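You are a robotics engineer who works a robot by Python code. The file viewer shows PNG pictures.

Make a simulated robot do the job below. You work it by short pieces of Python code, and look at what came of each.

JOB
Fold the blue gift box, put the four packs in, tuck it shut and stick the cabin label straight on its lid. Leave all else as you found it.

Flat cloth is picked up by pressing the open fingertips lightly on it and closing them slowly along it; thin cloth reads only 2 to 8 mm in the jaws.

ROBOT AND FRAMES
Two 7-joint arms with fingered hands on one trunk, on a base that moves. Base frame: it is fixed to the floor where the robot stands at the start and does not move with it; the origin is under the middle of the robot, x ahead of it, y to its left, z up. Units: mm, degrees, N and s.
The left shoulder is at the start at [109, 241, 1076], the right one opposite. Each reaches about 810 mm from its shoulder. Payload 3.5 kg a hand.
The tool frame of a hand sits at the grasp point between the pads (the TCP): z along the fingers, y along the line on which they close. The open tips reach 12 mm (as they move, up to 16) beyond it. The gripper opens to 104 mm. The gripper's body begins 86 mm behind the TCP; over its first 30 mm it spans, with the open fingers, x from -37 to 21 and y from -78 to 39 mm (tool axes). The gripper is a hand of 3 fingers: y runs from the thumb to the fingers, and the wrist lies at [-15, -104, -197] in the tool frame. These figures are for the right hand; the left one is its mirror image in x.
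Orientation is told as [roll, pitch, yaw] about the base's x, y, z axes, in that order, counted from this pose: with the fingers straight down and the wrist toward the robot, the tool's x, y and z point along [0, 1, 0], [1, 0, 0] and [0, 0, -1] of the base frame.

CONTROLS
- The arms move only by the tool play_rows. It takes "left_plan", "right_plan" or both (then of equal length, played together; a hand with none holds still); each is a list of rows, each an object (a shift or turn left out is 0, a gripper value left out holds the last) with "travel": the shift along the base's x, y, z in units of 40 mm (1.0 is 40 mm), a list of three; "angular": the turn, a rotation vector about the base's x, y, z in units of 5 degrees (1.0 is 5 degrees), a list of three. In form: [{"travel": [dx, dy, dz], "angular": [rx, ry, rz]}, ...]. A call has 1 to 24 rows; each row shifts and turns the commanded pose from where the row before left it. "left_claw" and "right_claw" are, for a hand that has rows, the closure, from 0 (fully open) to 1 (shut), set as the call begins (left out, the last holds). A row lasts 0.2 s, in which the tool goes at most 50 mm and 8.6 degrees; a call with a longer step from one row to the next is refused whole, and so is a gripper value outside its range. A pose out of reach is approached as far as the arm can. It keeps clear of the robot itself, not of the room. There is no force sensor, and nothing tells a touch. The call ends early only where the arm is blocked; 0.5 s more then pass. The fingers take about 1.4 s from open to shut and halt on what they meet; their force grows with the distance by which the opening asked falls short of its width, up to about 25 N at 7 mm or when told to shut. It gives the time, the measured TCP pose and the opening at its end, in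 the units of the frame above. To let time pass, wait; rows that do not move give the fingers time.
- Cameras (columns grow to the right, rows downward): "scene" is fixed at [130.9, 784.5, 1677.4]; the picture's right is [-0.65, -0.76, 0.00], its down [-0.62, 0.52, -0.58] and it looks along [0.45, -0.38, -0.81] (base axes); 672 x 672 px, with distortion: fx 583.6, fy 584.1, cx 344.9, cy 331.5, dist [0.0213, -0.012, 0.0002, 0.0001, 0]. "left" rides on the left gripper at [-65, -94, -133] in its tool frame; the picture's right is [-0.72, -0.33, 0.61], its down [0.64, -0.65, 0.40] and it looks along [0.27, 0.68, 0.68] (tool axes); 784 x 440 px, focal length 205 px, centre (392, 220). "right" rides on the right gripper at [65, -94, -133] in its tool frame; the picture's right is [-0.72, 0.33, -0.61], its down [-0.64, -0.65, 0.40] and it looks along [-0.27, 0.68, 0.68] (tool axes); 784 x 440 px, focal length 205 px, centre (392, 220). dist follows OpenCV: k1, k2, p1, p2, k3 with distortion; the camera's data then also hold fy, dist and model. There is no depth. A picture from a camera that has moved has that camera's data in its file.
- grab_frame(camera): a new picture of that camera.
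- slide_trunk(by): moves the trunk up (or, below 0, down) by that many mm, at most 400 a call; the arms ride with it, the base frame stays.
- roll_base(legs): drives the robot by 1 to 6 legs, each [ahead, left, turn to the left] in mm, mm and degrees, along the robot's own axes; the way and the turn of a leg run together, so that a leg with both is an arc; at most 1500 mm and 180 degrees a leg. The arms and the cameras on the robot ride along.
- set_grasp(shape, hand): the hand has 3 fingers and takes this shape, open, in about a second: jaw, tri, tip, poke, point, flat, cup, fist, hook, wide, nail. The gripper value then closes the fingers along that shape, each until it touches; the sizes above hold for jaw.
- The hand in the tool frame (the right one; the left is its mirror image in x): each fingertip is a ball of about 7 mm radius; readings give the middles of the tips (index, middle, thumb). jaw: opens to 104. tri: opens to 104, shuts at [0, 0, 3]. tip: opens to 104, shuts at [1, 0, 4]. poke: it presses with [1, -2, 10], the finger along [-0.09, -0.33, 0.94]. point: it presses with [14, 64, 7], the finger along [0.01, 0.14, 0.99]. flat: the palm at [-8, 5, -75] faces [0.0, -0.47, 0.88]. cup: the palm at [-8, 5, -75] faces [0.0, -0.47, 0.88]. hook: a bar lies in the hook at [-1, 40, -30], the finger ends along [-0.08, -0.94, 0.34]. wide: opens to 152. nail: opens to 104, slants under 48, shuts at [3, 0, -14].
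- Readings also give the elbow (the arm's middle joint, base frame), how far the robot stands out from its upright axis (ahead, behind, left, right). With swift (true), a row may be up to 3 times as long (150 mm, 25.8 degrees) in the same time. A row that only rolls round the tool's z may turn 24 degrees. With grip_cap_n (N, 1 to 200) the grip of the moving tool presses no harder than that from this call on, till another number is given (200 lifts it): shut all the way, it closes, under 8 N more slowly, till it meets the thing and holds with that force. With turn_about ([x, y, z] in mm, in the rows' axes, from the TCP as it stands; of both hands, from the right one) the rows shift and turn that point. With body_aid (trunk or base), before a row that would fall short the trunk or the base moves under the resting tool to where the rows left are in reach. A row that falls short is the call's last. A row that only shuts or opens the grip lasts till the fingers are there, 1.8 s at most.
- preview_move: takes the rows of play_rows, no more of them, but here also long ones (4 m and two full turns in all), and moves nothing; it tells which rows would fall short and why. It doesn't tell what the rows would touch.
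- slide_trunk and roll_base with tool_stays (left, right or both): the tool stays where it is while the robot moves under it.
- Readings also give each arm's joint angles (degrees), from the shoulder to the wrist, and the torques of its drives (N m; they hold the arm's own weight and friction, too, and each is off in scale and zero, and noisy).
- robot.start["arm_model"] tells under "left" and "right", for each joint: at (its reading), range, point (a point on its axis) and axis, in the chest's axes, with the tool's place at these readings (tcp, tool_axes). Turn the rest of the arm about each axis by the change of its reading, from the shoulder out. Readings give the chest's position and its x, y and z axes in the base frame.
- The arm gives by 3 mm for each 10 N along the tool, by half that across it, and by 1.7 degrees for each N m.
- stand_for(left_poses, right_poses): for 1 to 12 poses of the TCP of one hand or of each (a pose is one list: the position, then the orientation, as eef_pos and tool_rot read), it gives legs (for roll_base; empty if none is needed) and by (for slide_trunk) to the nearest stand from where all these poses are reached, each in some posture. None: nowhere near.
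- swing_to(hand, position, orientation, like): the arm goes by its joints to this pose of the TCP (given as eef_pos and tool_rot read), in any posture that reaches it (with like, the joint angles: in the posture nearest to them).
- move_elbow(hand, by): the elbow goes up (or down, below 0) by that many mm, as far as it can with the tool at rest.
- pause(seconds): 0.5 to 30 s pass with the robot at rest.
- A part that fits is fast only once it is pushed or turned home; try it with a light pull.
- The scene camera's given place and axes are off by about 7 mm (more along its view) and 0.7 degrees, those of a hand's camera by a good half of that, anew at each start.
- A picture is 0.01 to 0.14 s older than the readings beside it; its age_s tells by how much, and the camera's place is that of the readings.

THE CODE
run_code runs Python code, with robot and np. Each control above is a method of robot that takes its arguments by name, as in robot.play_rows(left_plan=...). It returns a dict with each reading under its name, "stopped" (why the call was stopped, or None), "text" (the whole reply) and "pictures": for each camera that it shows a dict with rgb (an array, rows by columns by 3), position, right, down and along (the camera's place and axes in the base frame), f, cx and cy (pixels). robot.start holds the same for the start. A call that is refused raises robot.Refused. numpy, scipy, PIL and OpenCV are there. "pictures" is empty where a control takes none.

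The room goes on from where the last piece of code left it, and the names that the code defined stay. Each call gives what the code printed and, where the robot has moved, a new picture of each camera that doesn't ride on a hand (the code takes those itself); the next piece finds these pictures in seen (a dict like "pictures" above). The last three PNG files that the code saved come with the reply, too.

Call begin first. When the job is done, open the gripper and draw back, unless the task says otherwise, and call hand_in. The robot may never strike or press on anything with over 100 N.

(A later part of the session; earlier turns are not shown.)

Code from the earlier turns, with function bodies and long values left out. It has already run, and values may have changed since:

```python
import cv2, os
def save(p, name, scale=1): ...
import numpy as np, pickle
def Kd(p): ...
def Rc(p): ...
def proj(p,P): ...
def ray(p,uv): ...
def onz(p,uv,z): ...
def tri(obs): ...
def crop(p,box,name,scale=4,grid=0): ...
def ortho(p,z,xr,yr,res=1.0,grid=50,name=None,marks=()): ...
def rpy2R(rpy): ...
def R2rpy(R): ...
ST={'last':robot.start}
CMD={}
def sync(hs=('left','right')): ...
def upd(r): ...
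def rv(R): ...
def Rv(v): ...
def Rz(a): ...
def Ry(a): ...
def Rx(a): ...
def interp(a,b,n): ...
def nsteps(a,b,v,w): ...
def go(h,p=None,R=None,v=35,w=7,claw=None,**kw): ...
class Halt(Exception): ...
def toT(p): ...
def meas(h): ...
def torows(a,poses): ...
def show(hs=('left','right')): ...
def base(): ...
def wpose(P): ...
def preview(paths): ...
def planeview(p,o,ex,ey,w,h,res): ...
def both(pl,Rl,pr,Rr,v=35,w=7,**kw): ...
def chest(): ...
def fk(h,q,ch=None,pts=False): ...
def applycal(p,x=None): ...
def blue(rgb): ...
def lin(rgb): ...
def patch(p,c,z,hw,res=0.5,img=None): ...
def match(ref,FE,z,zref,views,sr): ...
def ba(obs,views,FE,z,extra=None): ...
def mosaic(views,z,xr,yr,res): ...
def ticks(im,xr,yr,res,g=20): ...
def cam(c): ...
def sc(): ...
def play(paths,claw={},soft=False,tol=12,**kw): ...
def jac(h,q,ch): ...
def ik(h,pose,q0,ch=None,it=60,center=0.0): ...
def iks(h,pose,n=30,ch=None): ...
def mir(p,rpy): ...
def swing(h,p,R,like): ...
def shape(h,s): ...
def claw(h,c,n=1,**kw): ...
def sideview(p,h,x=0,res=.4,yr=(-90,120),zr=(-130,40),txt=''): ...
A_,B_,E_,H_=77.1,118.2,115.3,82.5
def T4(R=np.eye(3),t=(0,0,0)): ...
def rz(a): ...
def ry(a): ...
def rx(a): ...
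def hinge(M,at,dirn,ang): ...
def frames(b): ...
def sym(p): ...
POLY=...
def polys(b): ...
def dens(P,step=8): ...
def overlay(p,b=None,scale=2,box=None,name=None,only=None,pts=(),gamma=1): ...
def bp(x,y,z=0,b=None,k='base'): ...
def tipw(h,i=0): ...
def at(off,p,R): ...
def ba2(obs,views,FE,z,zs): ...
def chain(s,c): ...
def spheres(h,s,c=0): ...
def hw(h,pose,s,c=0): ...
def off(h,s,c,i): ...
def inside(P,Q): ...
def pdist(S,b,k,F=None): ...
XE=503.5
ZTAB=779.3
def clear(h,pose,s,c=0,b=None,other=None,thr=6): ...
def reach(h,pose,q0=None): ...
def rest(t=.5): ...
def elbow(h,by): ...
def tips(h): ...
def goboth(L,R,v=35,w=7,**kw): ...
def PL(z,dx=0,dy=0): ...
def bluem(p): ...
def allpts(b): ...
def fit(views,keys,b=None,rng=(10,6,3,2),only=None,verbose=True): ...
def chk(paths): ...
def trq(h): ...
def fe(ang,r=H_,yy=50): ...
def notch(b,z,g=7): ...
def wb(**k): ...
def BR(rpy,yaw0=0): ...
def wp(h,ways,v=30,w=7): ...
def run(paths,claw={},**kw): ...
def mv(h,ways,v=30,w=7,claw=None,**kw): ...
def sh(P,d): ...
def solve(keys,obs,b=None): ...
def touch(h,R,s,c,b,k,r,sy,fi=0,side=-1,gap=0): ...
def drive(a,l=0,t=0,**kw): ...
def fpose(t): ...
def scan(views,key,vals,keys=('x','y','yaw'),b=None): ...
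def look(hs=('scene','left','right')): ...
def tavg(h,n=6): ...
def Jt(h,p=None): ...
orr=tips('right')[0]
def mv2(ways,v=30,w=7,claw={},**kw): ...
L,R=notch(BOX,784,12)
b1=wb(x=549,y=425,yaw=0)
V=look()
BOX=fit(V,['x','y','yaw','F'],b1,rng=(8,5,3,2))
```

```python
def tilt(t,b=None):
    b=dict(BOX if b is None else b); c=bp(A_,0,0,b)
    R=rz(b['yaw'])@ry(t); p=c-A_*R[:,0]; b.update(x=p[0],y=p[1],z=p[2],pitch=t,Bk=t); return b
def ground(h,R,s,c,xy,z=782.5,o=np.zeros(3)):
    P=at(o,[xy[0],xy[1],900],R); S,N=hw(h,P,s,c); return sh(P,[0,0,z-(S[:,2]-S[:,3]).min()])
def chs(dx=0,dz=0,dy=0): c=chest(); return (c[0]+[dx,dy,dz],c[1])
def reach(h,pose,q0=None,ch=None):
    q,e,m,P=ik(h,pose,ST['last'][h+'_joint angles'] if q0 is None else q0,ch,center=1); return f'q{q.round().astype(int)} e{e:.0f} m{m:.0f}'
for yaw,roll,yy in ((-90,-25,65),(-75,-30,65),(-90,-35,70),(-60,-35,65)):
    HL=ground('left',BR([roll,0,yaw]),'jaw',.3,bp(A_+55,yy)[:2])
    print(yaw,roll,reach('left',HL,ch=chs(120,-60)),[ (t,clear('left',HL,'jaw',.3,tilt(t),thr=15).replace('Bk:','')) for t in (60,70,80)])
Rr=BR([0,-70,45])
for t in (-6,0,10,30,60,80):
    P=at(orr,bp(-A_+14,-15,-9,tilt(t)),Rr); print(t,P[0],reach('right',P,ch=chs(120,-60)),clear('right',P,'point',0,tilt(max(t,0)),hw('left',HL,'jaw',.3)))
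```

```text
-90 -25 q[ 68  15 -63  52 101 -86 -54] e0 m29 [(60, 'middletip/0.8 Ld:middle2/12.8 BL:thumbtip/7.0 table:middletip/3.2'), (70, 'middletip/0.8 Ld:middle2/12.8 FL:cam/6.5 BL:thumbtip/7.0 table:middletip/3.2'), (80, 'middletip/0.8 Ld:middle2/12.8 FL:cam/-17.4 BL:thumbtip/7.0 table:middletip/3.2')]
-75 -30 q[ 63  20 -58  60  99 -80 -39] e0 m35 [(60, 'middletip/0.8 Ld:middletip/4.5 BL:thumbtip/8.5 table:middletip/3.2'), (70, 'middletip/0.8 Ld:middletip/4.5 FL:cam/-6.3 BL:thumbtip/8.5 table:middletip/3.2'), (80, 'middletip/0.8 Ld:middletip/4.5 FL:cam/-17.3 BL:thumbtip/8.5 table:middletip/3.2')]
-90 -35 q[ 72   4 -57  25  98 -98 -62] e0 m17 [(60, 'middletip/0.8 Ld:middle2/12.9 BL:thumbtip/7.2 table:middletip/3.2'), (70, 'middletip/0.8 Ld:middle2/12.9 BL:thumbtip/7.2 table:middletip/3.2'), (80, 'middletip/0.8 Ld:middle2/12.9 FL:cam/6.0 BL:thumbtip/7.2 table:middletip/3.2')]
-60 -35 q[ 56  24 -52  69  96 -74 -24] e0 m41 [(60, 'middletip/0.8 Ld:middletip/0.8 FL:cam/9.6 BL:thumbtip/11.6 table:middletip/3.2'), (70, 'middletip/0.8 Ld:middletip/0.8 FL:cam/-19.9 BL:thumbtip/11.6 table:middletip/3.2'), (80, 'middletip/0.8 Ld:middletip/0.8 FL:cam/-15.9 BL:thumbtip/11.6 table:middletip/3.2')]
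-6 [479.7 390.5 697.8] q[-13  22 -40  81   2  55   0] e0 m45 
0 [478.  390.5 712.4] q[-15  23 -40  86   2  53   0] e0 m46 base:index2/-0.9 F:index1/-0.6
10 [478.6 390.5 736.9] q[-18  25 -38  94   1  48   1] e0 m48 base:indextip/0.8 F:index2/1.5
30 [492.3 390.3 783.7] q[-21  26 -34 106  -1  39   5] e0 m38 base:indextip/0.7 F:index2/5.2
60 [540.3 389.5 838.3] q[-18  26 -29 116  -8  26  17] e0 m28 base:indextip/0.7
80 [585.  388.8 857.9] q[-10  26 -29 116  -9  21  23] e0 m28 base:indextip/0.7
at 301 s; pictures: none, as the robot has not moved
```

```python
def trunk(by,**kw):
    r=upd(robot.slide_trunk(by=by,**kw)); sync(); print('chest',chest()[0],r['text'].split('time_s:')[0].strip())
mv2([(sh(CMD['left'],[0,0,70]),sh(CMD['right'],[0,0,70]))])
trunk(-50); drive(100); shape('left','jaw')
HL=ground('left',BR([-33,-3,-90]),'jaw',.3,bp(A_+57,68)[:2])
S,N=hw('left',HL,'jaw',.3); print([(n,round(s[2]-s[3],1)) for s,n in zip(S,N) if 'tip' in n]); print(reach('left',HL))
Rr=BR([0,-70,58])
def lp(t): return at(orr,bp(-A_+14,-5,-9,tilt(t)),Rr)
print(reach('right',lp(-6)),reach('right',sh(lp(-6),[-50,-40,0])),reach('right',sh(lp(0),[-50,-80,150])))
print(chk({'left':wp('left',[sh(HL,[0,0,100]),HL])}))
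print(chk({'right':wp('right',[(np.array([520,160,960.]),BR([0,-45,50])),sh(lp(0),[-50,-130,190]),sh(lp(-6),[-50,-70,0]),lp(-6)]+[lp(t) for t in range(0,80,10)])}))
for P in wp('right',[(np.array([520,160,960.]),BR([0,-45,50])),sh(lp(0),[-50,-130,190]),sh(lp(-6),[-50,-70,0]),lp(-6)]): 
    c=clear('right',P,'point',thr=15)
    if c: print(P[0],c)
```

```text
chest [ 142.3  424.7 1152. ] 
base (array([176.5, 422.6]), 0.09999999999999787) 
[('indextip', np.float64(792.1)), ('middletip', np.float64(782.5)), ('thumbtip', np.float64(783.9))]
q[ 76  -2 -44  11  85 -98 -73] e1 m9
q[  2  27 -51  75   1  58   9] e0 m50 q[ -6  32 -49  79   2  63   7] e0 m52 q[-16  61 -45 123  22  47  -6] e0 m21
ok
ok
[485.5 399.6 697.8] base:index2/13.7 F:index1/14.3 table:middle1/8.4
at 306 s; pictures: scene
```

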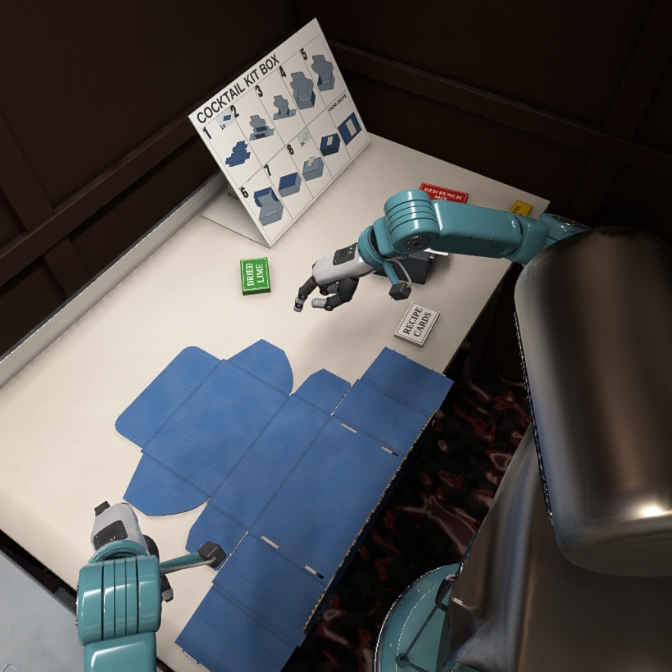

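```python
drive(20)
mv('left',[sh(HL,[0,0,100]),sh(HL,[0,0,10])],claw=.3)
for dz in (2,-2,-5):
    mv('left',[sh(HL,[0,0,dz])],v=5); rest(); print(dz,meas('left')[0]-CMD['left'][0],tipw('left',1),tipw('left',2),trq('left'))
mv('right',[(np.array([540,160,960.]),BR([0,-45,50])),sh(lp(0),[-45,-130,190]),sh(lp(-6),[-45,-70,0])]); show()
mv('right',[lp(-6)],v=15)
B0=dict(BOX)
def lp(t): return at(orr,bp(-A_+14,-5,-9,tilt(t,B0)),Rr)
mv('right',[lp(t) for t in range(-3,41,3)],v=10); rest()
V=look(); overlay(V[1],tilt(40,B0),name='a.png'); overlay(V[0],tilt(40,B0),name='b.png',box=(60,280,520,672),scale=3); show()
```

```text
base (array([197.7, 423. ]), 0.0) 
2 [ 1.2  0.6 -0.5] [692.  451.8 791.4] [683.3 539.  793. ] [13.6 -0.3  3.9  4.9]
-2 [ 1.  -0.5  2.5] [690.8 450.4 790. ] [683.1 537.9 791.5] [11.2 -0.4  2.5  3.9]
-5 [ 0.9 -0.2  6. ] [690.4 450.2 790.6] [682.6 538.2 793.3] [8.9 0.5 1.4 3. ]
left pos [683.1 493.9 797.4] rpy [-32.6  -3.8 -90.9] err [-0.2 -0.5  5.8] [-0.8 -0.4  0.1] open 73.6 q [ 68   9 -51  39  95 -96 -59] elb [ 545.  686. 1000.]
right pos [439.5 329.6 696.7] rpy [ -0.4 -70.   57.4] err [-0.9  0.  -1.1] [-0.1 -0.1 -0. ] open 0.0 q [  32   40 -116   78   52   83  -24] elb [362.   9. 914.]
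left pos [685.5 493.3 799.8] rpy [-32.7  -3.6 -91.1] err [ 2.3 -1.   8.2] [-0.6 -0.3 -0.1] open 73.5 q [ 68   8 -51  38  95 -96 -60] elb [ 545.  690. 1005.]
right pos [507.6 400.9 801. ] rpy [ -1.2 -70.   58.4] err [-1.8  1.7 -1.6] [-0.2 -0.3  0.2] open 95.9 q [  44   45 -111  106   61   61  -34] elb [400.  -6. 949.]
at 328 s; pictures: scene, a.png, b.png
```

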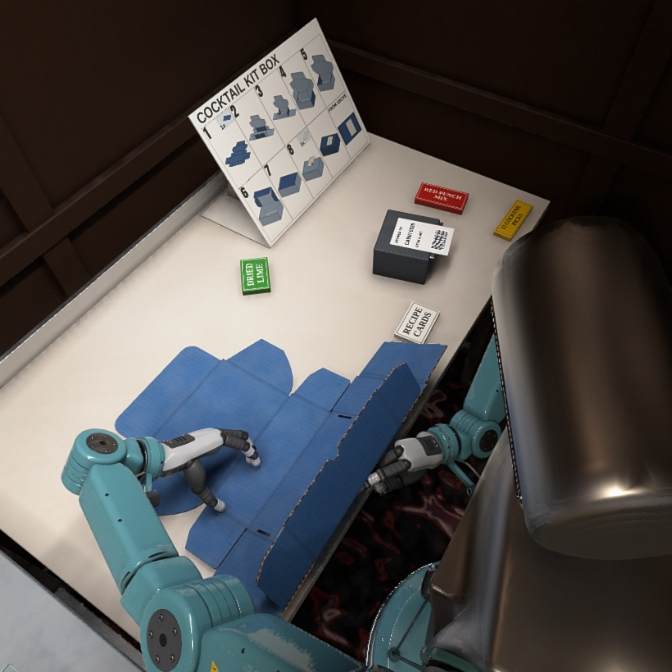

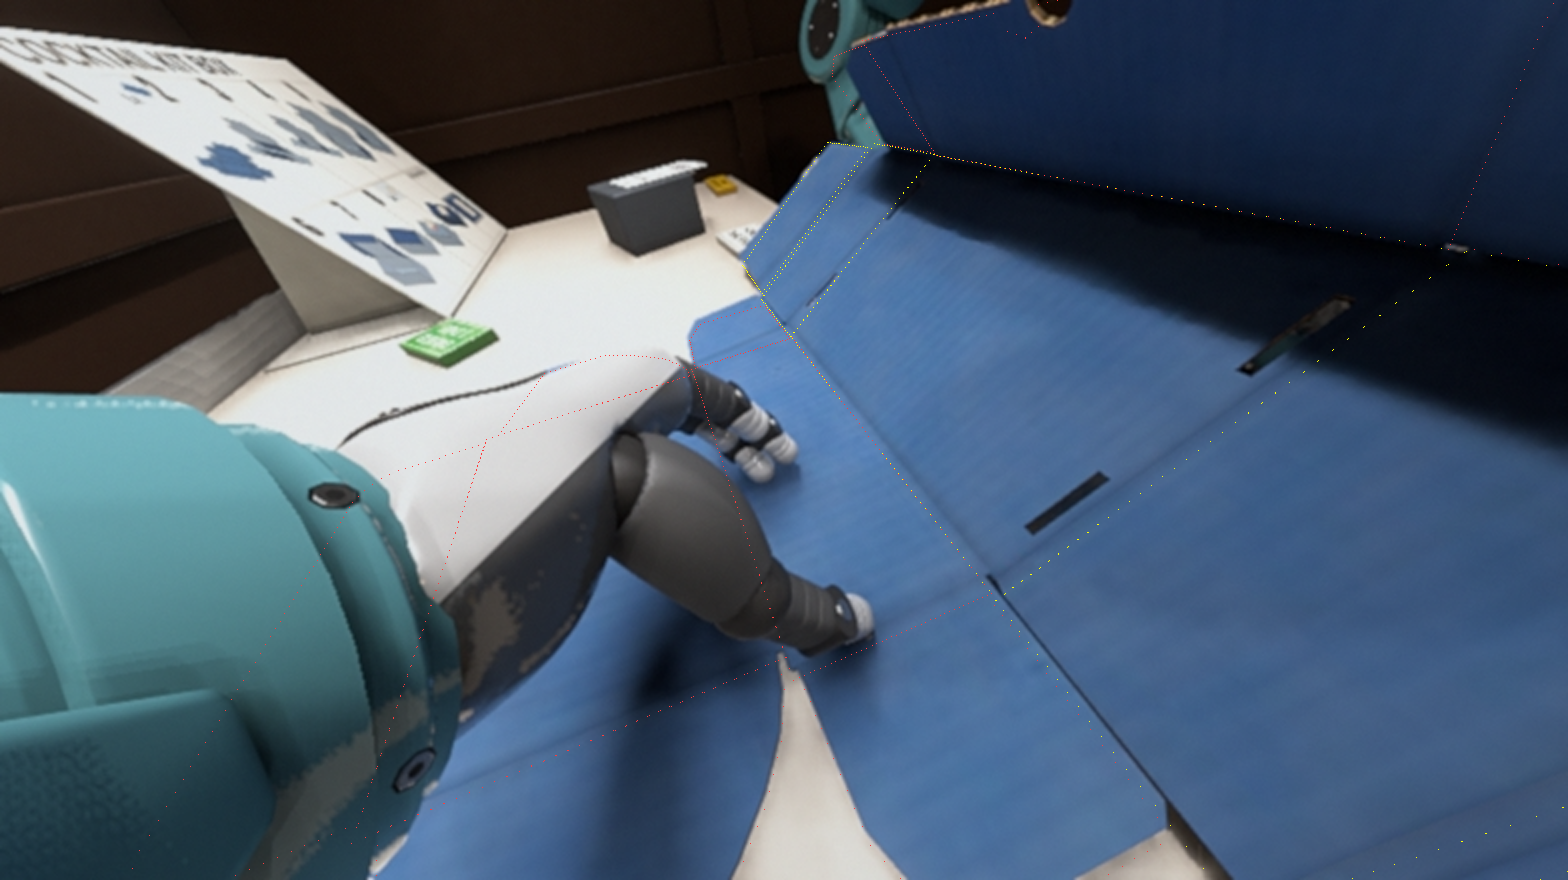

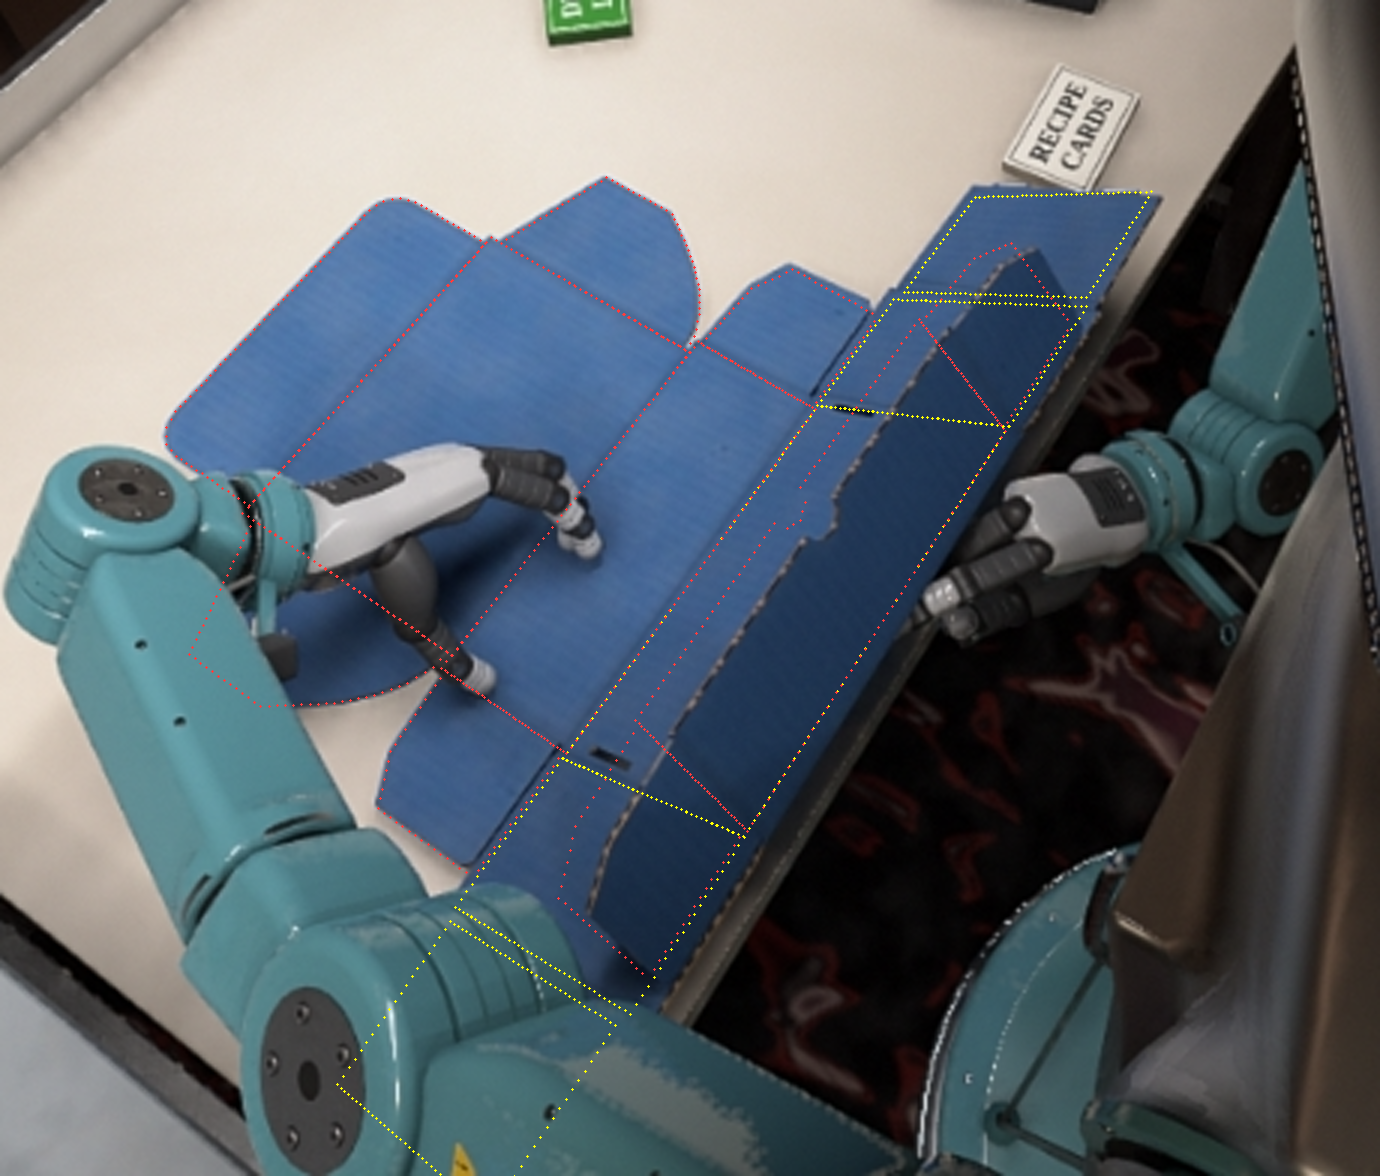

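```python
elbow('left',80); show(['left'])
def armpts(h):
    t,R,P,A=fk(h,ST['last'][h+'_joint angles'],pts=True)
    return np.array([np.r_[P[3]*(1-u)+P[5]*u,58-12*u] for u in np.linspace(0,1,10)]+[np.r_[P[1]*(1-u)+P[3]*u,55] for u in np.linspace(0,1,8)])
def armclear(h,b):
    S=armpts(h); F=frames(b); return min((round(pdist(S,b,k,F).min()),k) for k in POLY)
print([(t,armclear('left',tilt(t,B0))) for t in (50,60,70,76)])
if armclear('left',tilt(76,B0))[0]>0:
    mv('right',[lp(t) for t in range(43,77,3)],v=10); rest(8)
V=look(); overlay(V[1],tilt(76,B0),name='a.png'); overlay(V[0],tilt(76,B0),name='b.png',box=(60,280,520,672),scale=3); show()
```

```text
left pos [685.5 493.3 799.4] rpy [-32.7  -3.8 -90.9] err [ 2.2 -1.   7.8] [-0.8 -0.3  0.1] open 73.5 q [  87   10 -116   38  157  -79  -72] elb [ 571.  692. 1068.]
[(50, (71, 'FL')), (60, (53, 'FL')), (70, (37, 'FL')), (76, (31, 'FL'))]
left pos [684.2 494.7 798. ] rpy [-32.7  -3.8 -90.8] err [0.9 0.3 6.4] [-0.8 -0.3  0.2] open 73.5 q [  87   10 -116   38  156  -79  -72] elb [ 572.  695. 1067.]
right pos [579.9 399.1 853.9] rpy [ -0.7 -69.9  58.1] err [-1.4  1.1 -1.4] [-0.2 -0.1  0.4] open 0.2 q [  54   48 -107  111   68   53  -29] elb [430. -21. 982.]
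at 340 s; pictures: scene, a.png, b.png
```

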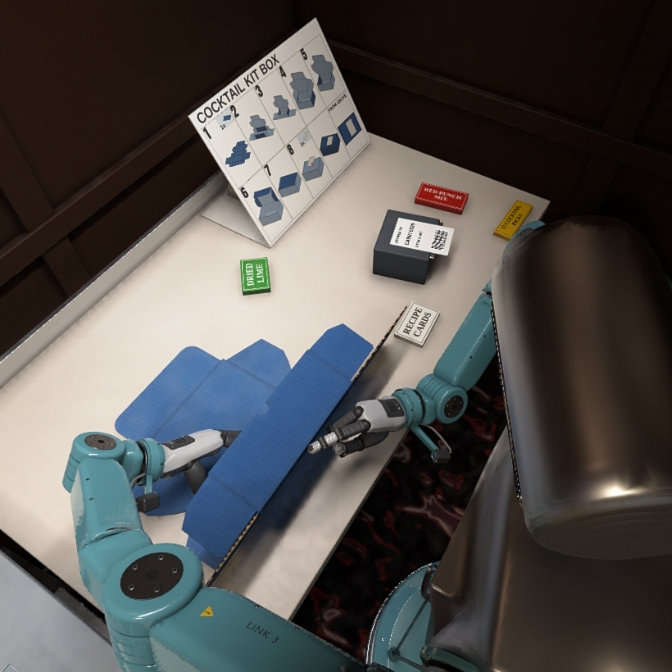

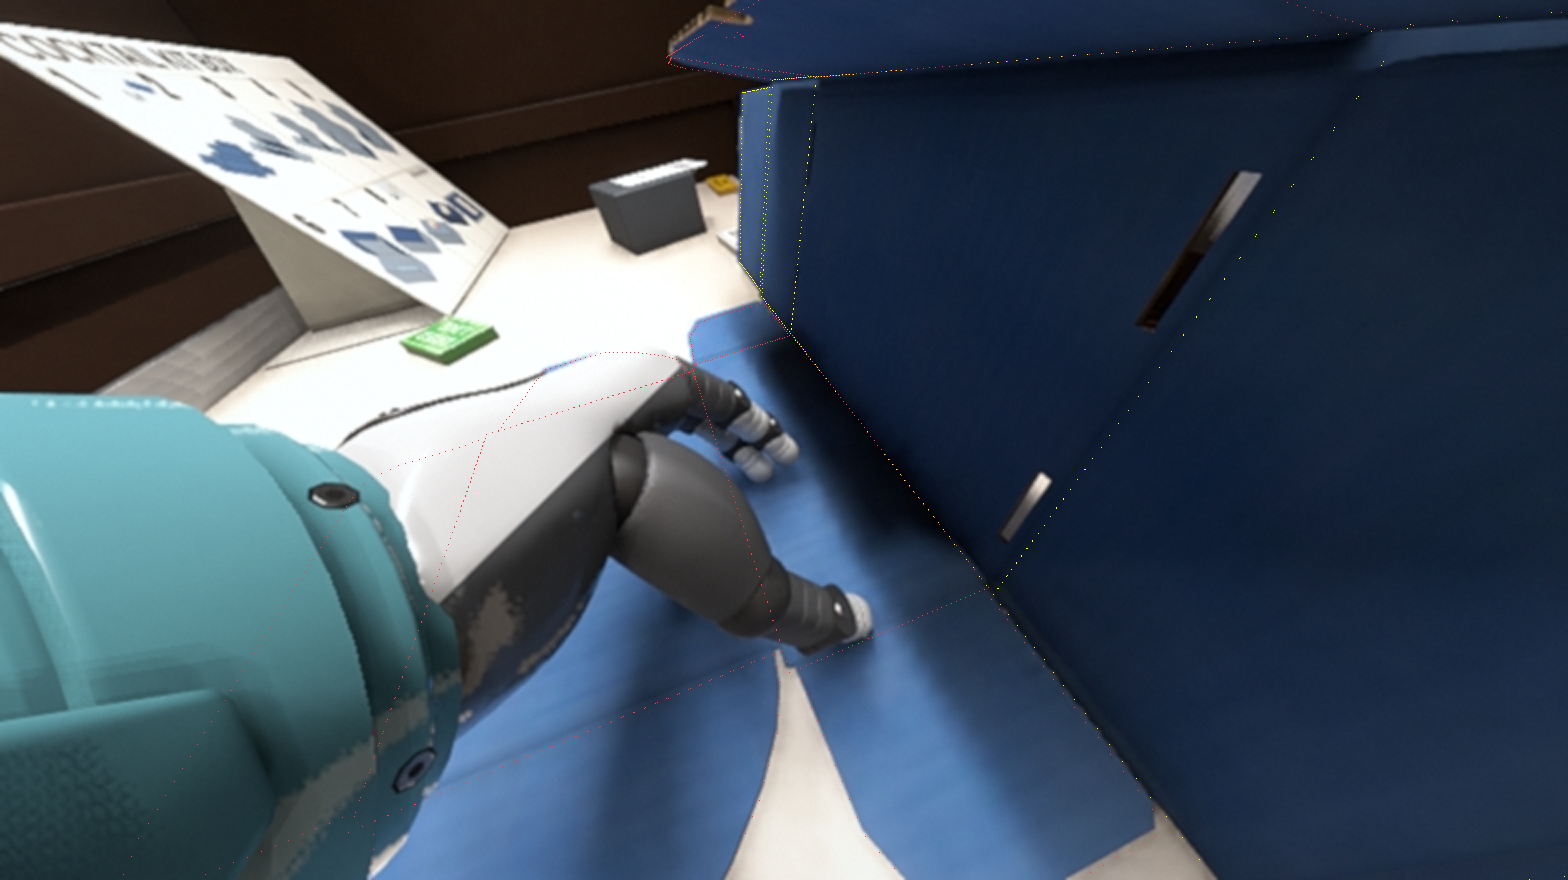

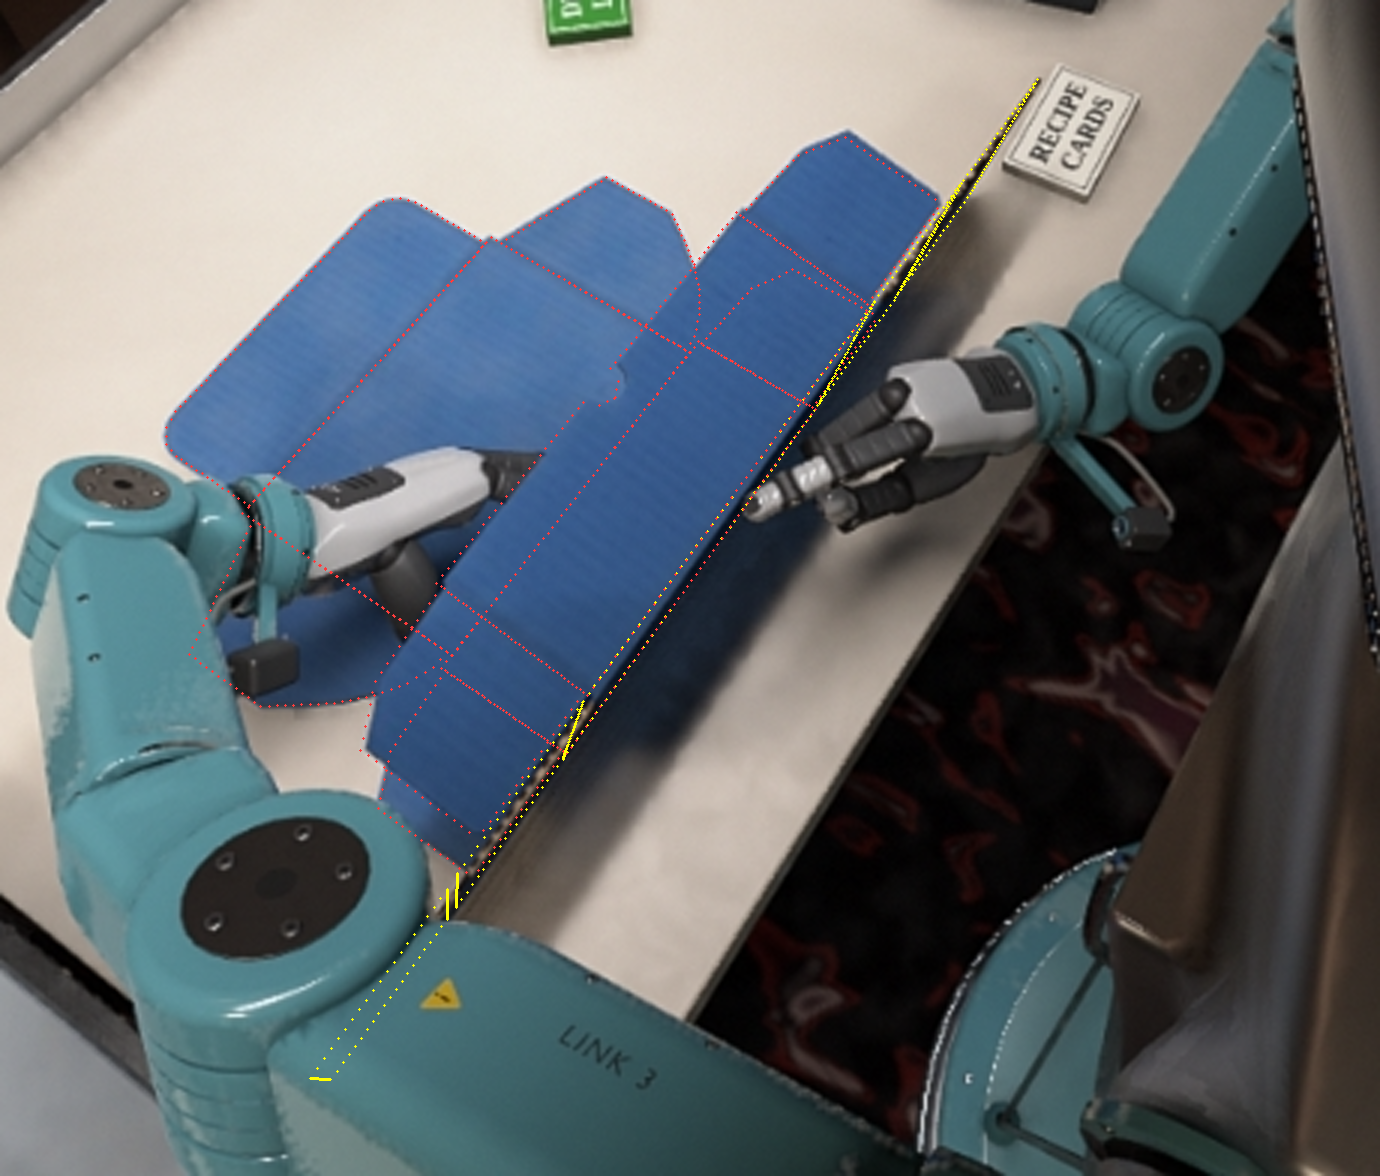

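```python
mv('right',[lp(79)],v=10); rest(20)
mv('right',[lp(t) for t in range(76,20,-4)],v=12); rest(1)
def fittilt(V,ts):
    best=None
    for t in ts:
        b=tilt(t,B0); s=0
        for p in V:
            bm=bluem(p).clip(0,1); m=np.zeros(bm.shape,np.uint8)
            for k,Q in polys(b).items():
                u=proj(p,dens(Q,15)); u=u[u[:,0]>-5000]
                if len(u)>2: cv2.fillPoly(m,[np.clip(np.round(u*8),-1e5,1e5).astype(np.int32)],1,shift=3)
            s+=((bm-.3)*m).sum()
        if best is None or s>best[0]: best=(s,t)
    return best[1]
V=look(); t=fittilt(V,np.arange(20,60,1.)); print(t)
overlay(V[1],tilt(t,B0),name='a.png'); overlay(V[2],tilt(t,B0),name='b.png')
```

```text
55.0
at 365 s; pictures: scene, a.png, b.png
```

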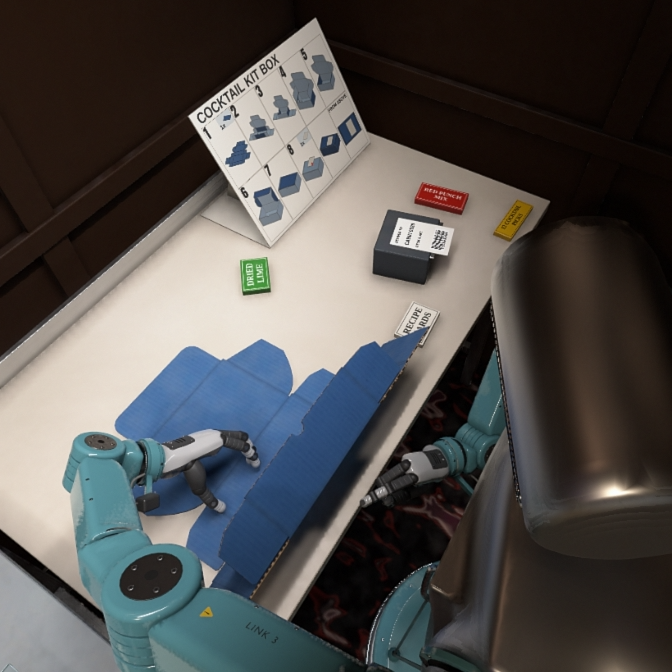

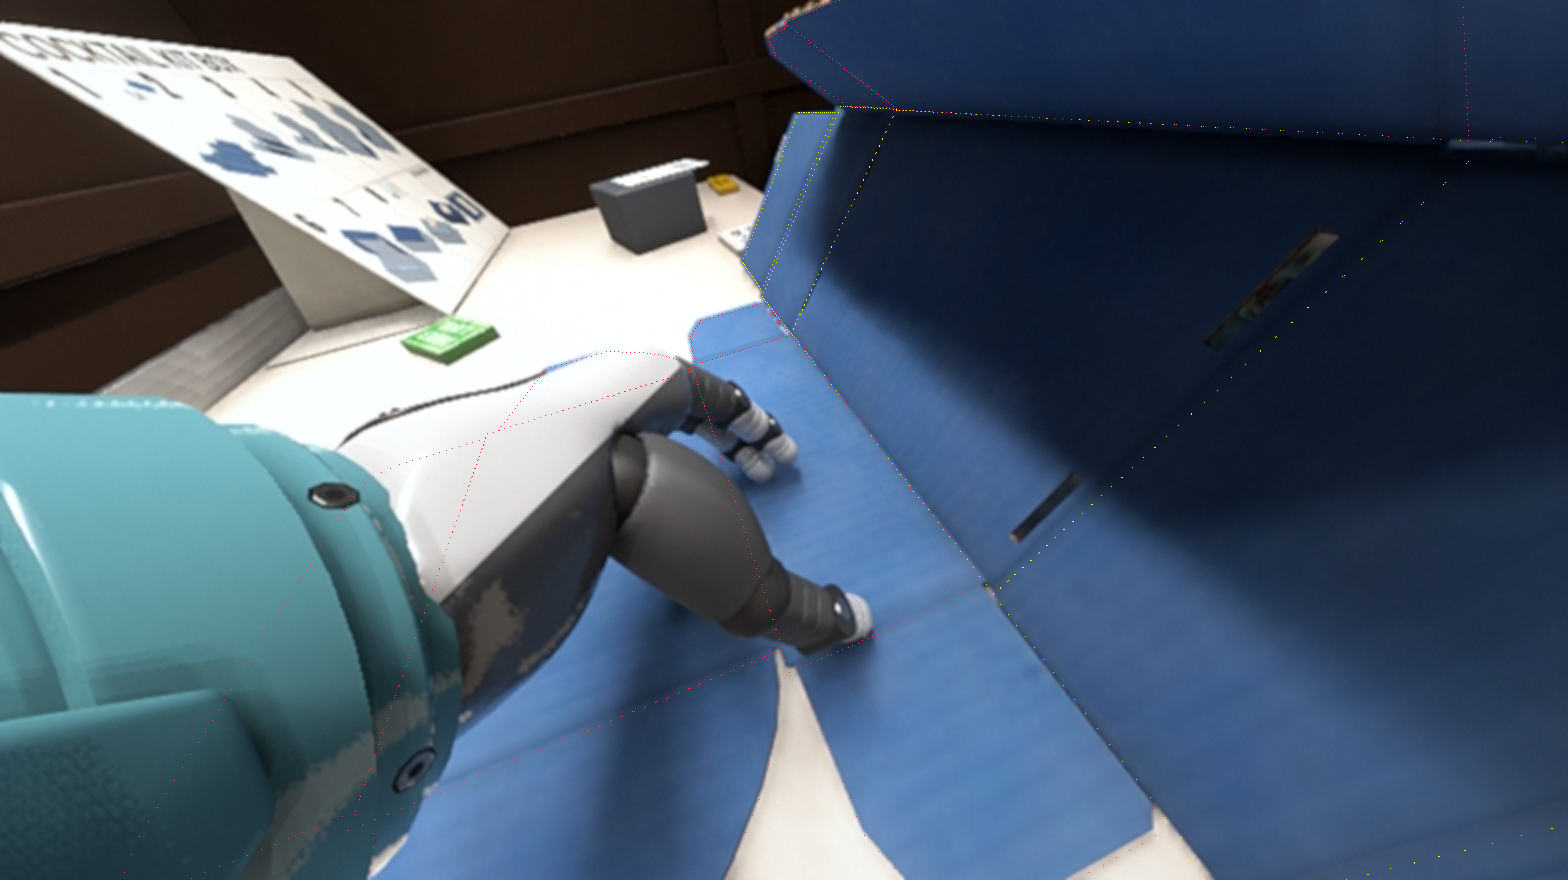

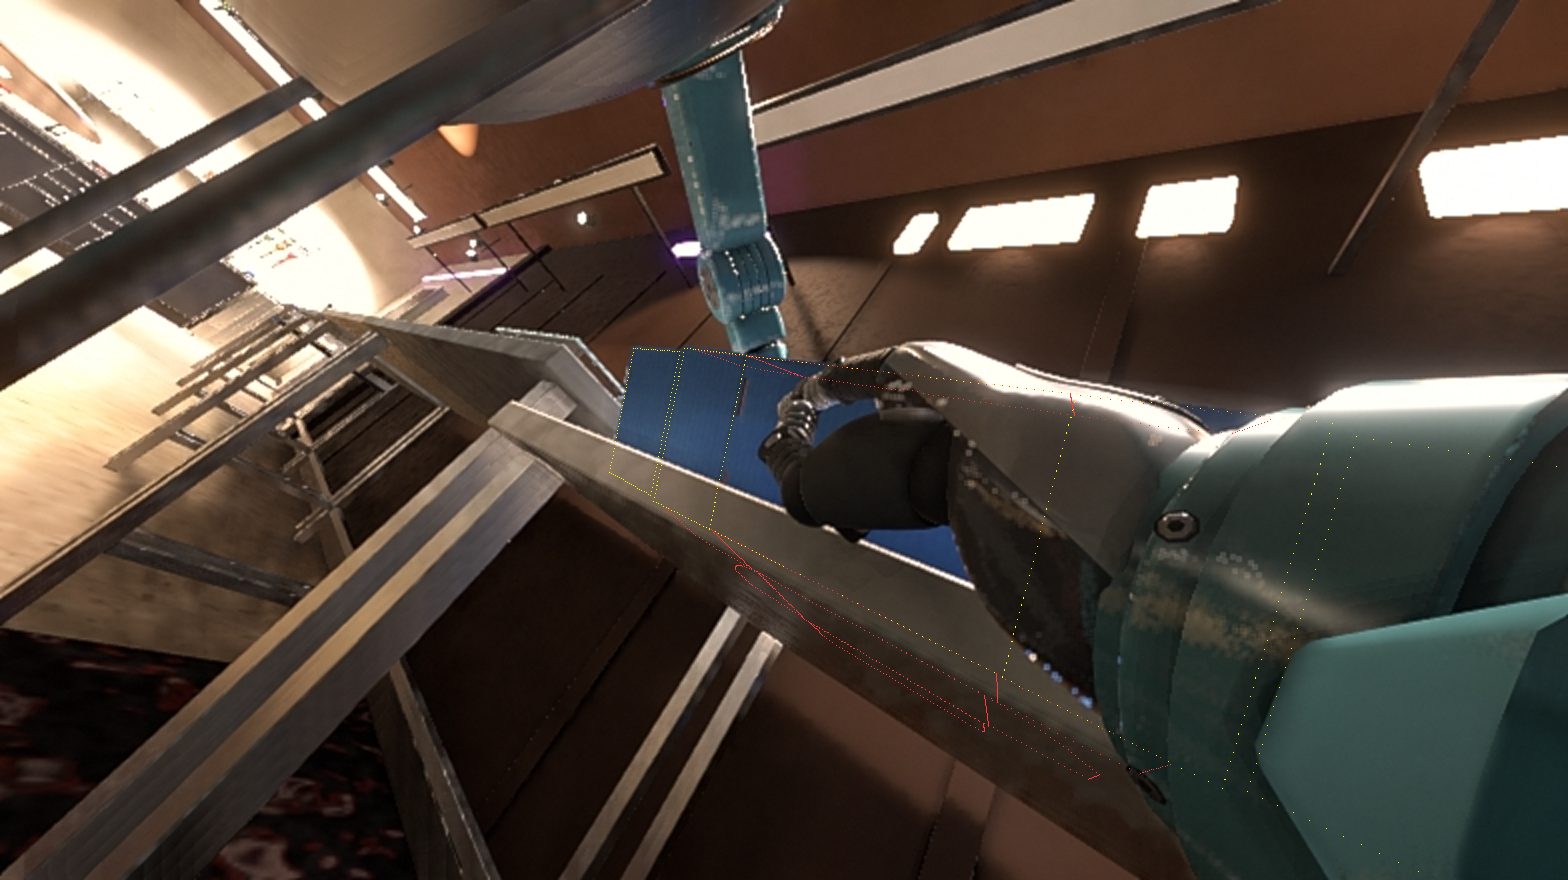

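```python
def inbase(P,b0,b1):
    M=frames(b1)['base']@np.linalg.inv(frames(b0)['base']); return (M[:3,:3]@P[0]+M[:3,3],M[:3,:3]@P[1])
def rock(t,bk=52): b=tilt(t,B0); b['Bk']=max(bk,t); return b
def hp(t,gap=0):
    P=ground('left',BR([np.interp(t,[0,55],[0,14]),0,-85]),'jaw',.3,bp(-8,55,0,B0)[:2],782.3+gap)
    return inbase(P,B0,tilt(t,B0))
ways=[sh(HL,[0,0,25]),hp(55,15)]
for P in wp('left',ways,v=15): print(P[0],clear('left',P,'jaw',.3,rock(55),thr=12))
for t in (55,45,30,15,0): print(t,hp(t)[0],clear('left',hp(t),'jaw',.3,rock(t),thr=15),reach('left',hp(t)))
print(chk({'left':wp('left',ways+[hp(t) for t in range(55,-1,-5)])}))
```

```text
[683.3 494.3 806.6] Bk:middletip/10.8
[683.3 494.3 821.6] 
[671.5 492.7 828. ] 
[659.7 491.  834.5] 
[647.9 489.3 840.9] 
[636.1 487.7 847.4] 
[624.3 486.  853.9] 
[612.5 484.3 860.3] 
[600.7 482.7 866.8] 
55 [588.4 482.9 858.2] base:indextip/0.6 SL:thumbtip/13.2 q[ 68  26 -68  82 110 -85 -25] e0 m30
45 [575.3 483.1 850.3] base:indextip/0.6 SL:thumbtip/13.1 q[ 67  31 -68  93 105 -79 -23] e0 m36
30 [558.9 483.4 834.5] base:indextip/0.6 SL:thumbtip/12.9 q[ 65  37 -70 107  95 -70 -19] e0 m37
15 [547.2 483.6 814.9] base:indextip/0.6 SL:thumbtip/12.7 q[ 62  41 -73 117  81 -62 -16] e0 m27
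0 [541.  483.7 793.3] base:middletip/0.6 SL:thumbtip/12.8 table:middletip/3.0 q[ 123   14 -147  126  144   14  -53] e65 m0
ok
at 365 s; pictures: scene
```

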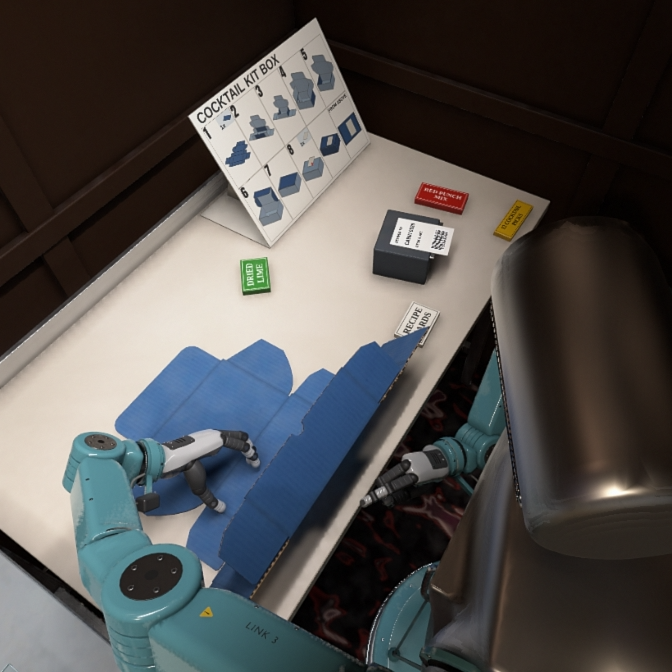

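```python
mv('right',[sh(CMD['right'],[-50,-90,30]),sh(CMD['right'],[-40,-190,150]),(np.array([560,100,990.]),BR([0,-40,50]))])
def hp(t,gap=0):
    P=ground('left',BR([np.interp(t,[0,55],[0,14]),0,-85]),'jaw',.3,bp(np.interp(t,[0,55],[0,-18]),55,0,B0)[:2],782.3+gap)
    return inbase(P,B0,tilt(t,B0))
mv('left',[sh(HL,[0,0,25])],v=8); mv('left',[hp(55,15)],v=15)
mv('left',[hp(t) for t in range(55,24,-3)],v=8); rest(); V1=look(); show()
mv('left',[hp(t) for t in range(24,-1,-3)]+[hp(0,-2)],v=8); rest(1)
V=look(); b=scan(V,'Bk',np.arange(20,70,2.),b=B0); BOX=fit(V,['x','y','yaw','Bk','Ld','F'],b,rng=(15,8,4,2)); show()
overlay(V[2],name='a.png')
```

```text
left pos [555.8 483.3 828.4] rpy [-18.5   2.  -86.5] err [ 1.6 -0.2  0. ] [-0.1 -0.1 -0.1] open 71.7 q [  98   37 -114  110  114  -39  -26] elb [ 535.  829. 1126.]
right pos [558.8 100.  989.7] rpy [  0.2 -40.1  48.9] err [-1.2  0.  -0.3] [ 0.2  0.  -0. ] open 95.9 q [ 52 118 -76 129  26  38  47] elb [ 212.  -97. 1238.]
x=548.0(0.1) y=427.8(0.1) yaw=-0.7(0.0) Bk=51.3(0.2) Ld=-2.1(0.4) F=88.0(0.1) n [404, 152, 456] med 0.62
left pos [550.  481.7 795.2] rpy [  0.1  -0.3 -86. ] err [ 1.  -1.8  3.9] [-0.3 -0.1 -0.1] open 76.0 q [  97   39 -121  123   64  -27    7] elb [ 530.  836. 1120.]
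right pos [558.5 100.1 989.7] rpy [  0.2 -40.1  48.9] err [-1.5  0.1 -0.3] [ 0.2  0.  -0. ] open 95.9 q [ 52 117 -76 129  26  38  47] elb [ 212.  -97. 1238.]
at 379 s; pictures: scene, a.png
```

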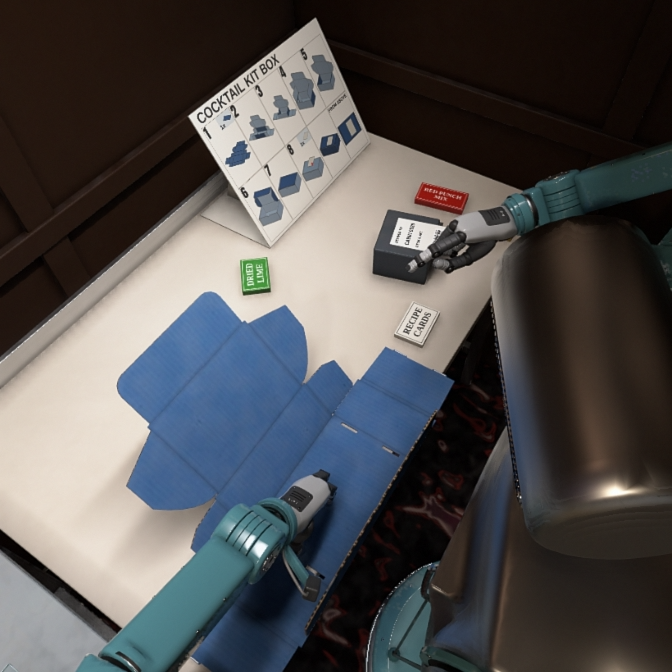

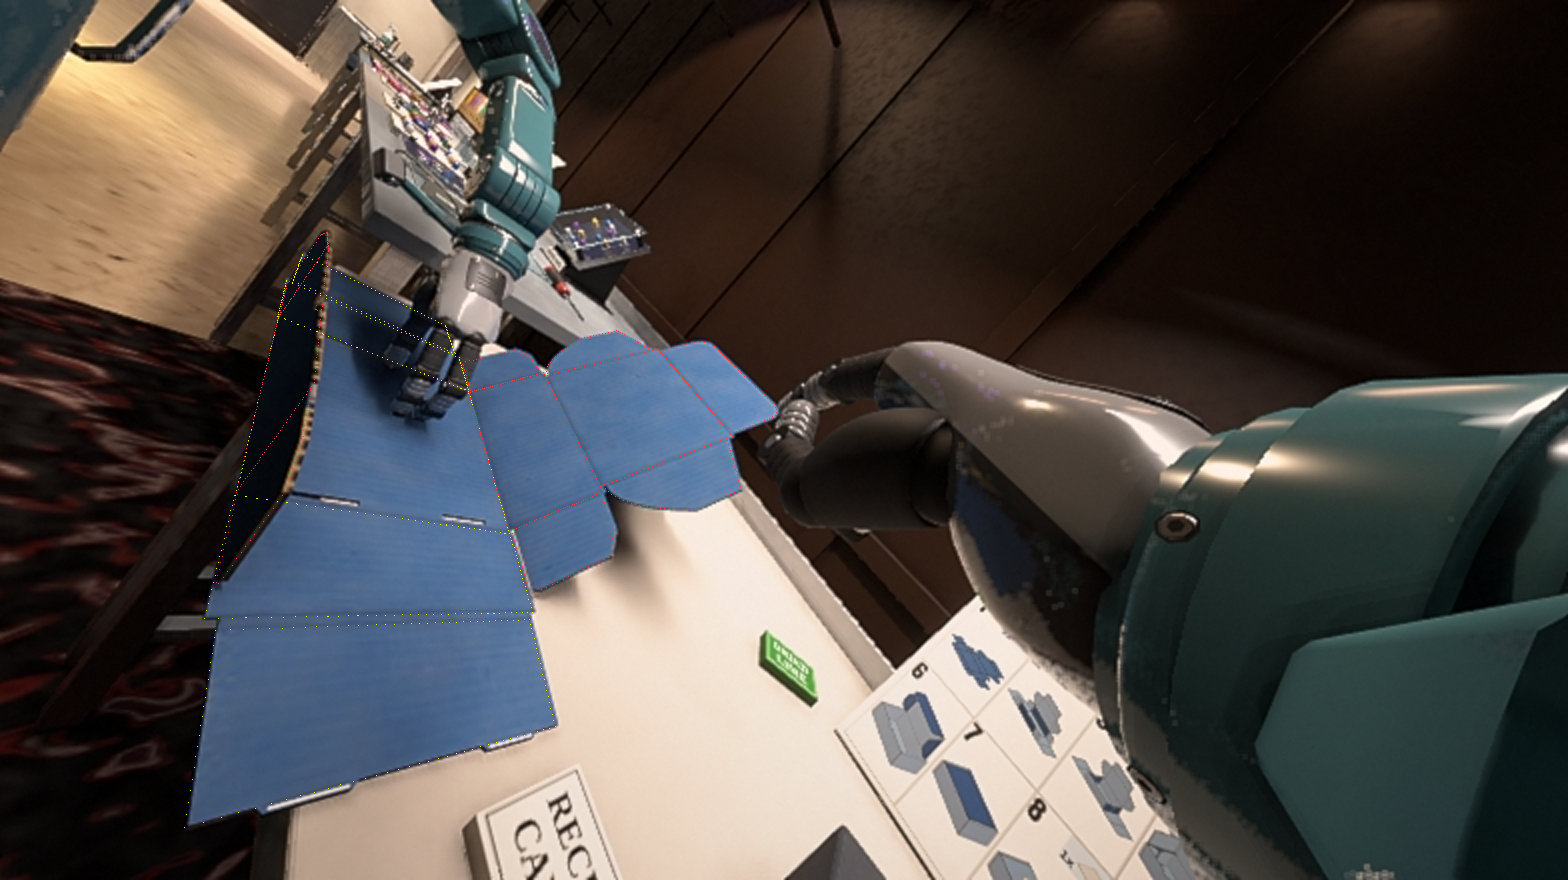

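```python
# obstacles on the table (centre, half sizes, yaw), table frame
OBS={'disp':((690,-85,815),(70,65,38),12),'cards':((583,62,786),(32,45,8),3),'lime':((925,135,787),(45,30,9),-50)}
def obsd(S):
    d=np.full(len(S),1e3)
    for c,hs,yw in OBS.values():
        Q=np.abs((S[:,:3]-c)@rz(yw))-hs; d=np.minimum(d,np.linalg.norm(np.maximum(Q,0),axis=1)-S[:,3])
    return d
from functools import lru_cache
_sph=spheres
@lru_cache(None)
def spheres(h,s,c=0): return _sph(h,s,c)
def minclear(h,P,s,c,b,skip=(),other=None,F=None,tabskip=()):
    S,N=hw(h,P,s,c); F=frames(b) if F is None else F; N=np.array(N); best=(1e3,'')
    for k in POLY:
        d=pdist(S,b,k,F)
        for kk,names in skip:
            if kk==k or kk=='*': d=np.where(np.isin(N,names),1e3,d)
        i=d.argmin()
        if d[i]<best[0]: best=(d[i],k+':'+N[i])
    d=np.minimum(np.hypot(np.maximum(S[:,2]-ZTAB,0),np.maximum(XE-S[:,0],0))-S[:,3],obsd(S)); d=np.where(np.isin(N,tabskip),1e3,d); i=d.argmin()
    if d[i]<best[0]: best=(d[i],'table:'+N[i])
    if other is not None:
        S2=other[0]; d=(np.linalg.norm(S[:,None,:3]-S2[None,:,:3],axis=-1)-S[:,None,3]-S2[None,:,3]).min()-8
        if d<best[0]: best=(d,'hand')
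    return round(float(best[0]),1),str(best[1])
def wristd(h,P,ch=None):
    c,R=chest() if ch is None else ch; sg=1 if h=='left' else -1
    return np.linalg.norm(P[0]+P[1]@[15*sg,-104,-197]-(c+R@[20,240.5*sg,0]))
TIPS=['indextip','middletip','thumbtip','index2','middle2','thumb2']
res=[]; bs=wb(Bk=124,Ld=2); Fs=frames(bs)
for s_,c_ in (('jaw',.3),('jaw',.7),('jaw',1),('point',0),('flat',0)):
  for yy in (0,30,60,90):
    best=None
    for yaw in range(-110,-39,10):
      for roll in range(0,50,10):
        for pit in ((0,) if (s_=='jaw' and c_<1) else (0,-15,-30)):
            o=np.zeros(3) if s_=='jaw' else off('left',s_,c_,0)
            P=ground('left',BR([roll,pit,yaw]),s_,c_,bp(-12,yy)[:2],o=o)
            m=minclear('left',P,s_,c_,bs,[('base',TIPS),('SL',TIPS)],F=Fs,tabskip=TIPS)
            if best is None or m[0]>best[0][0]: best=(m,[roll,pit,yaw],round(wristd('left',P)))
    print(s_,c_,yy,best)
```

```text
jaw 0.3 0 ((0.9, 'F:thumb0'), [30, 0, -40], 317)
jaw 0.3 30 ((0.9, 'F:thumb0'), [30, 0, -40], 296)
jaw 0.3 60 ((0.9, 'F:thumb0'), [30, 0, -40], 276)
jaw 0.3 90 ((0.9, 'F:thumb0'), [30, 0, -40], 258)
jaw 0.7 0 ((1.9, 'F:thumb0'), [30, 0, -40], 317)
jaw 0.7 30 ((1.9, 'F:thumb0'), [30, 0, -40], 295)
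jaw 0.7 60 ((1.9, 'F:thumb0'), [30, 0, -40], 276)
jaw 0.7 90 ((1.9, 'F:thumb0'), [30, 0, -40], 258)
jaw 1 0 ((2.0, 'F:thumb0'), [30, 0, -40], 317)
jaw 1 30 ((3.0, 'FL:wrist'), [20, -30, -90], 319)
jaw 1 60 ((5.4, 'DL:wrist'), [20, -30, -90], 318)
jaw 1 90 ((10.1, 'base:thumb1'), [30, -30, -110], 353)
point 0 0 ((5.5, 'base:middle1'), [20, -30, -90], 348)
point 0 30 ((8.6, 'R2L:cam'), [30, -30, -100], 351)
point 0 60 ((11.8, 'FL:palm'), [40, -30, -100], 331)
point 0 90 ((15.8, 'DL:palm'), [30, -15, -100], 324)
flat 0 0 ((12.2, 'FL:cam'), [20, -30, -90], 352)
flat 0 30 ((17.4, 'R2L:cam'), [20, -30, -90], 355)
flat 0 60 ((17.7, 'DL:palm'), [20, -30, -90], 360)
flat 0 90 ((18.5, 'FL:thumb1'), [20, -30, -90], 368)
at 379 s; pictures: none, as the robot has not moved
```

```python
def search(h,s,c,b,k,r,sy,rolls,pits,yaws,skip=(),other=None,fi=0,side=-1,dmax=555,top=3,rad=8.5):
    F=frames(b); p=bp(r,sy,side*rad,b,k); o=off(h,s,c,fi); out=[]
    for ro in rolls:
        for pi in pits:
            for ya in yaws:
                P=at(o,p,BR([ro,pi,ya])); wd=wristd(h,P)
                if wd>dmax or wd<230: continue
                m=minclear(h,P,s,c,b,skip,other,F); out.append((m[0],m[1],[ro,pi,ya],round(wd)))
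    return sorted(out,key=lambda x:-x[0])[:top]
for t in (51,70,90,122):
  for s_,fi in (('point',0),('flat',1)):
    print(t,s_,search('right',s_,0,wb(Bk=t),'Ld',25,-10,range(-90,61,30),range(-60,1,15),range(80,161,20),[('Ld',TIPS),('Bk',TIPS)],fi=fi,top=2))
```

```text
51 point [(4.2, 'Ld:index1', [-60, 0, 80], 302), (3.0, 'Ld:index1', [-60, -15, 80], 320)]
51 flat [(2.6, 'Ld:middle1', [-60, 0, 80], 305), (1.4, 'Ld:middle1', [-30, 0, 80], 325)]
70 point [(4.3, 'Ld:index1', [-60, 0, 80], 268), (4.1, 'Ld:index1', [30, -45, 80], 545)]
70 flat [(4.8, 'Ld:middle1', [-60, 0, 160], 554), (2.8, 'Ld:middle1', [-60, 0, 80], 271)]
90 point [(16.3, 'Ld:index1', [60, 0, 80], 539), (16.0, 'Ld:index1', [60, -15, 80], 554)]
90 flat [(11.3, 'Ld:middle1', [-30, 0, 160], 530), (10.8, 'Ld:index1', [-60, -15, 160], 553)]
122 point [(21.5, 'Ld:index1', [60, 0, 100], 552), (20.8, 'Ld:index1', [30, -15, 120], 541)]
122 flat [(23.6, 'Ld:middle1', [30, 0, 140], 553), (22.3, 'Ld:middle1', [0, 0, 160], 523)]
at 379 s; pictures: none, as the robot has not moved
```

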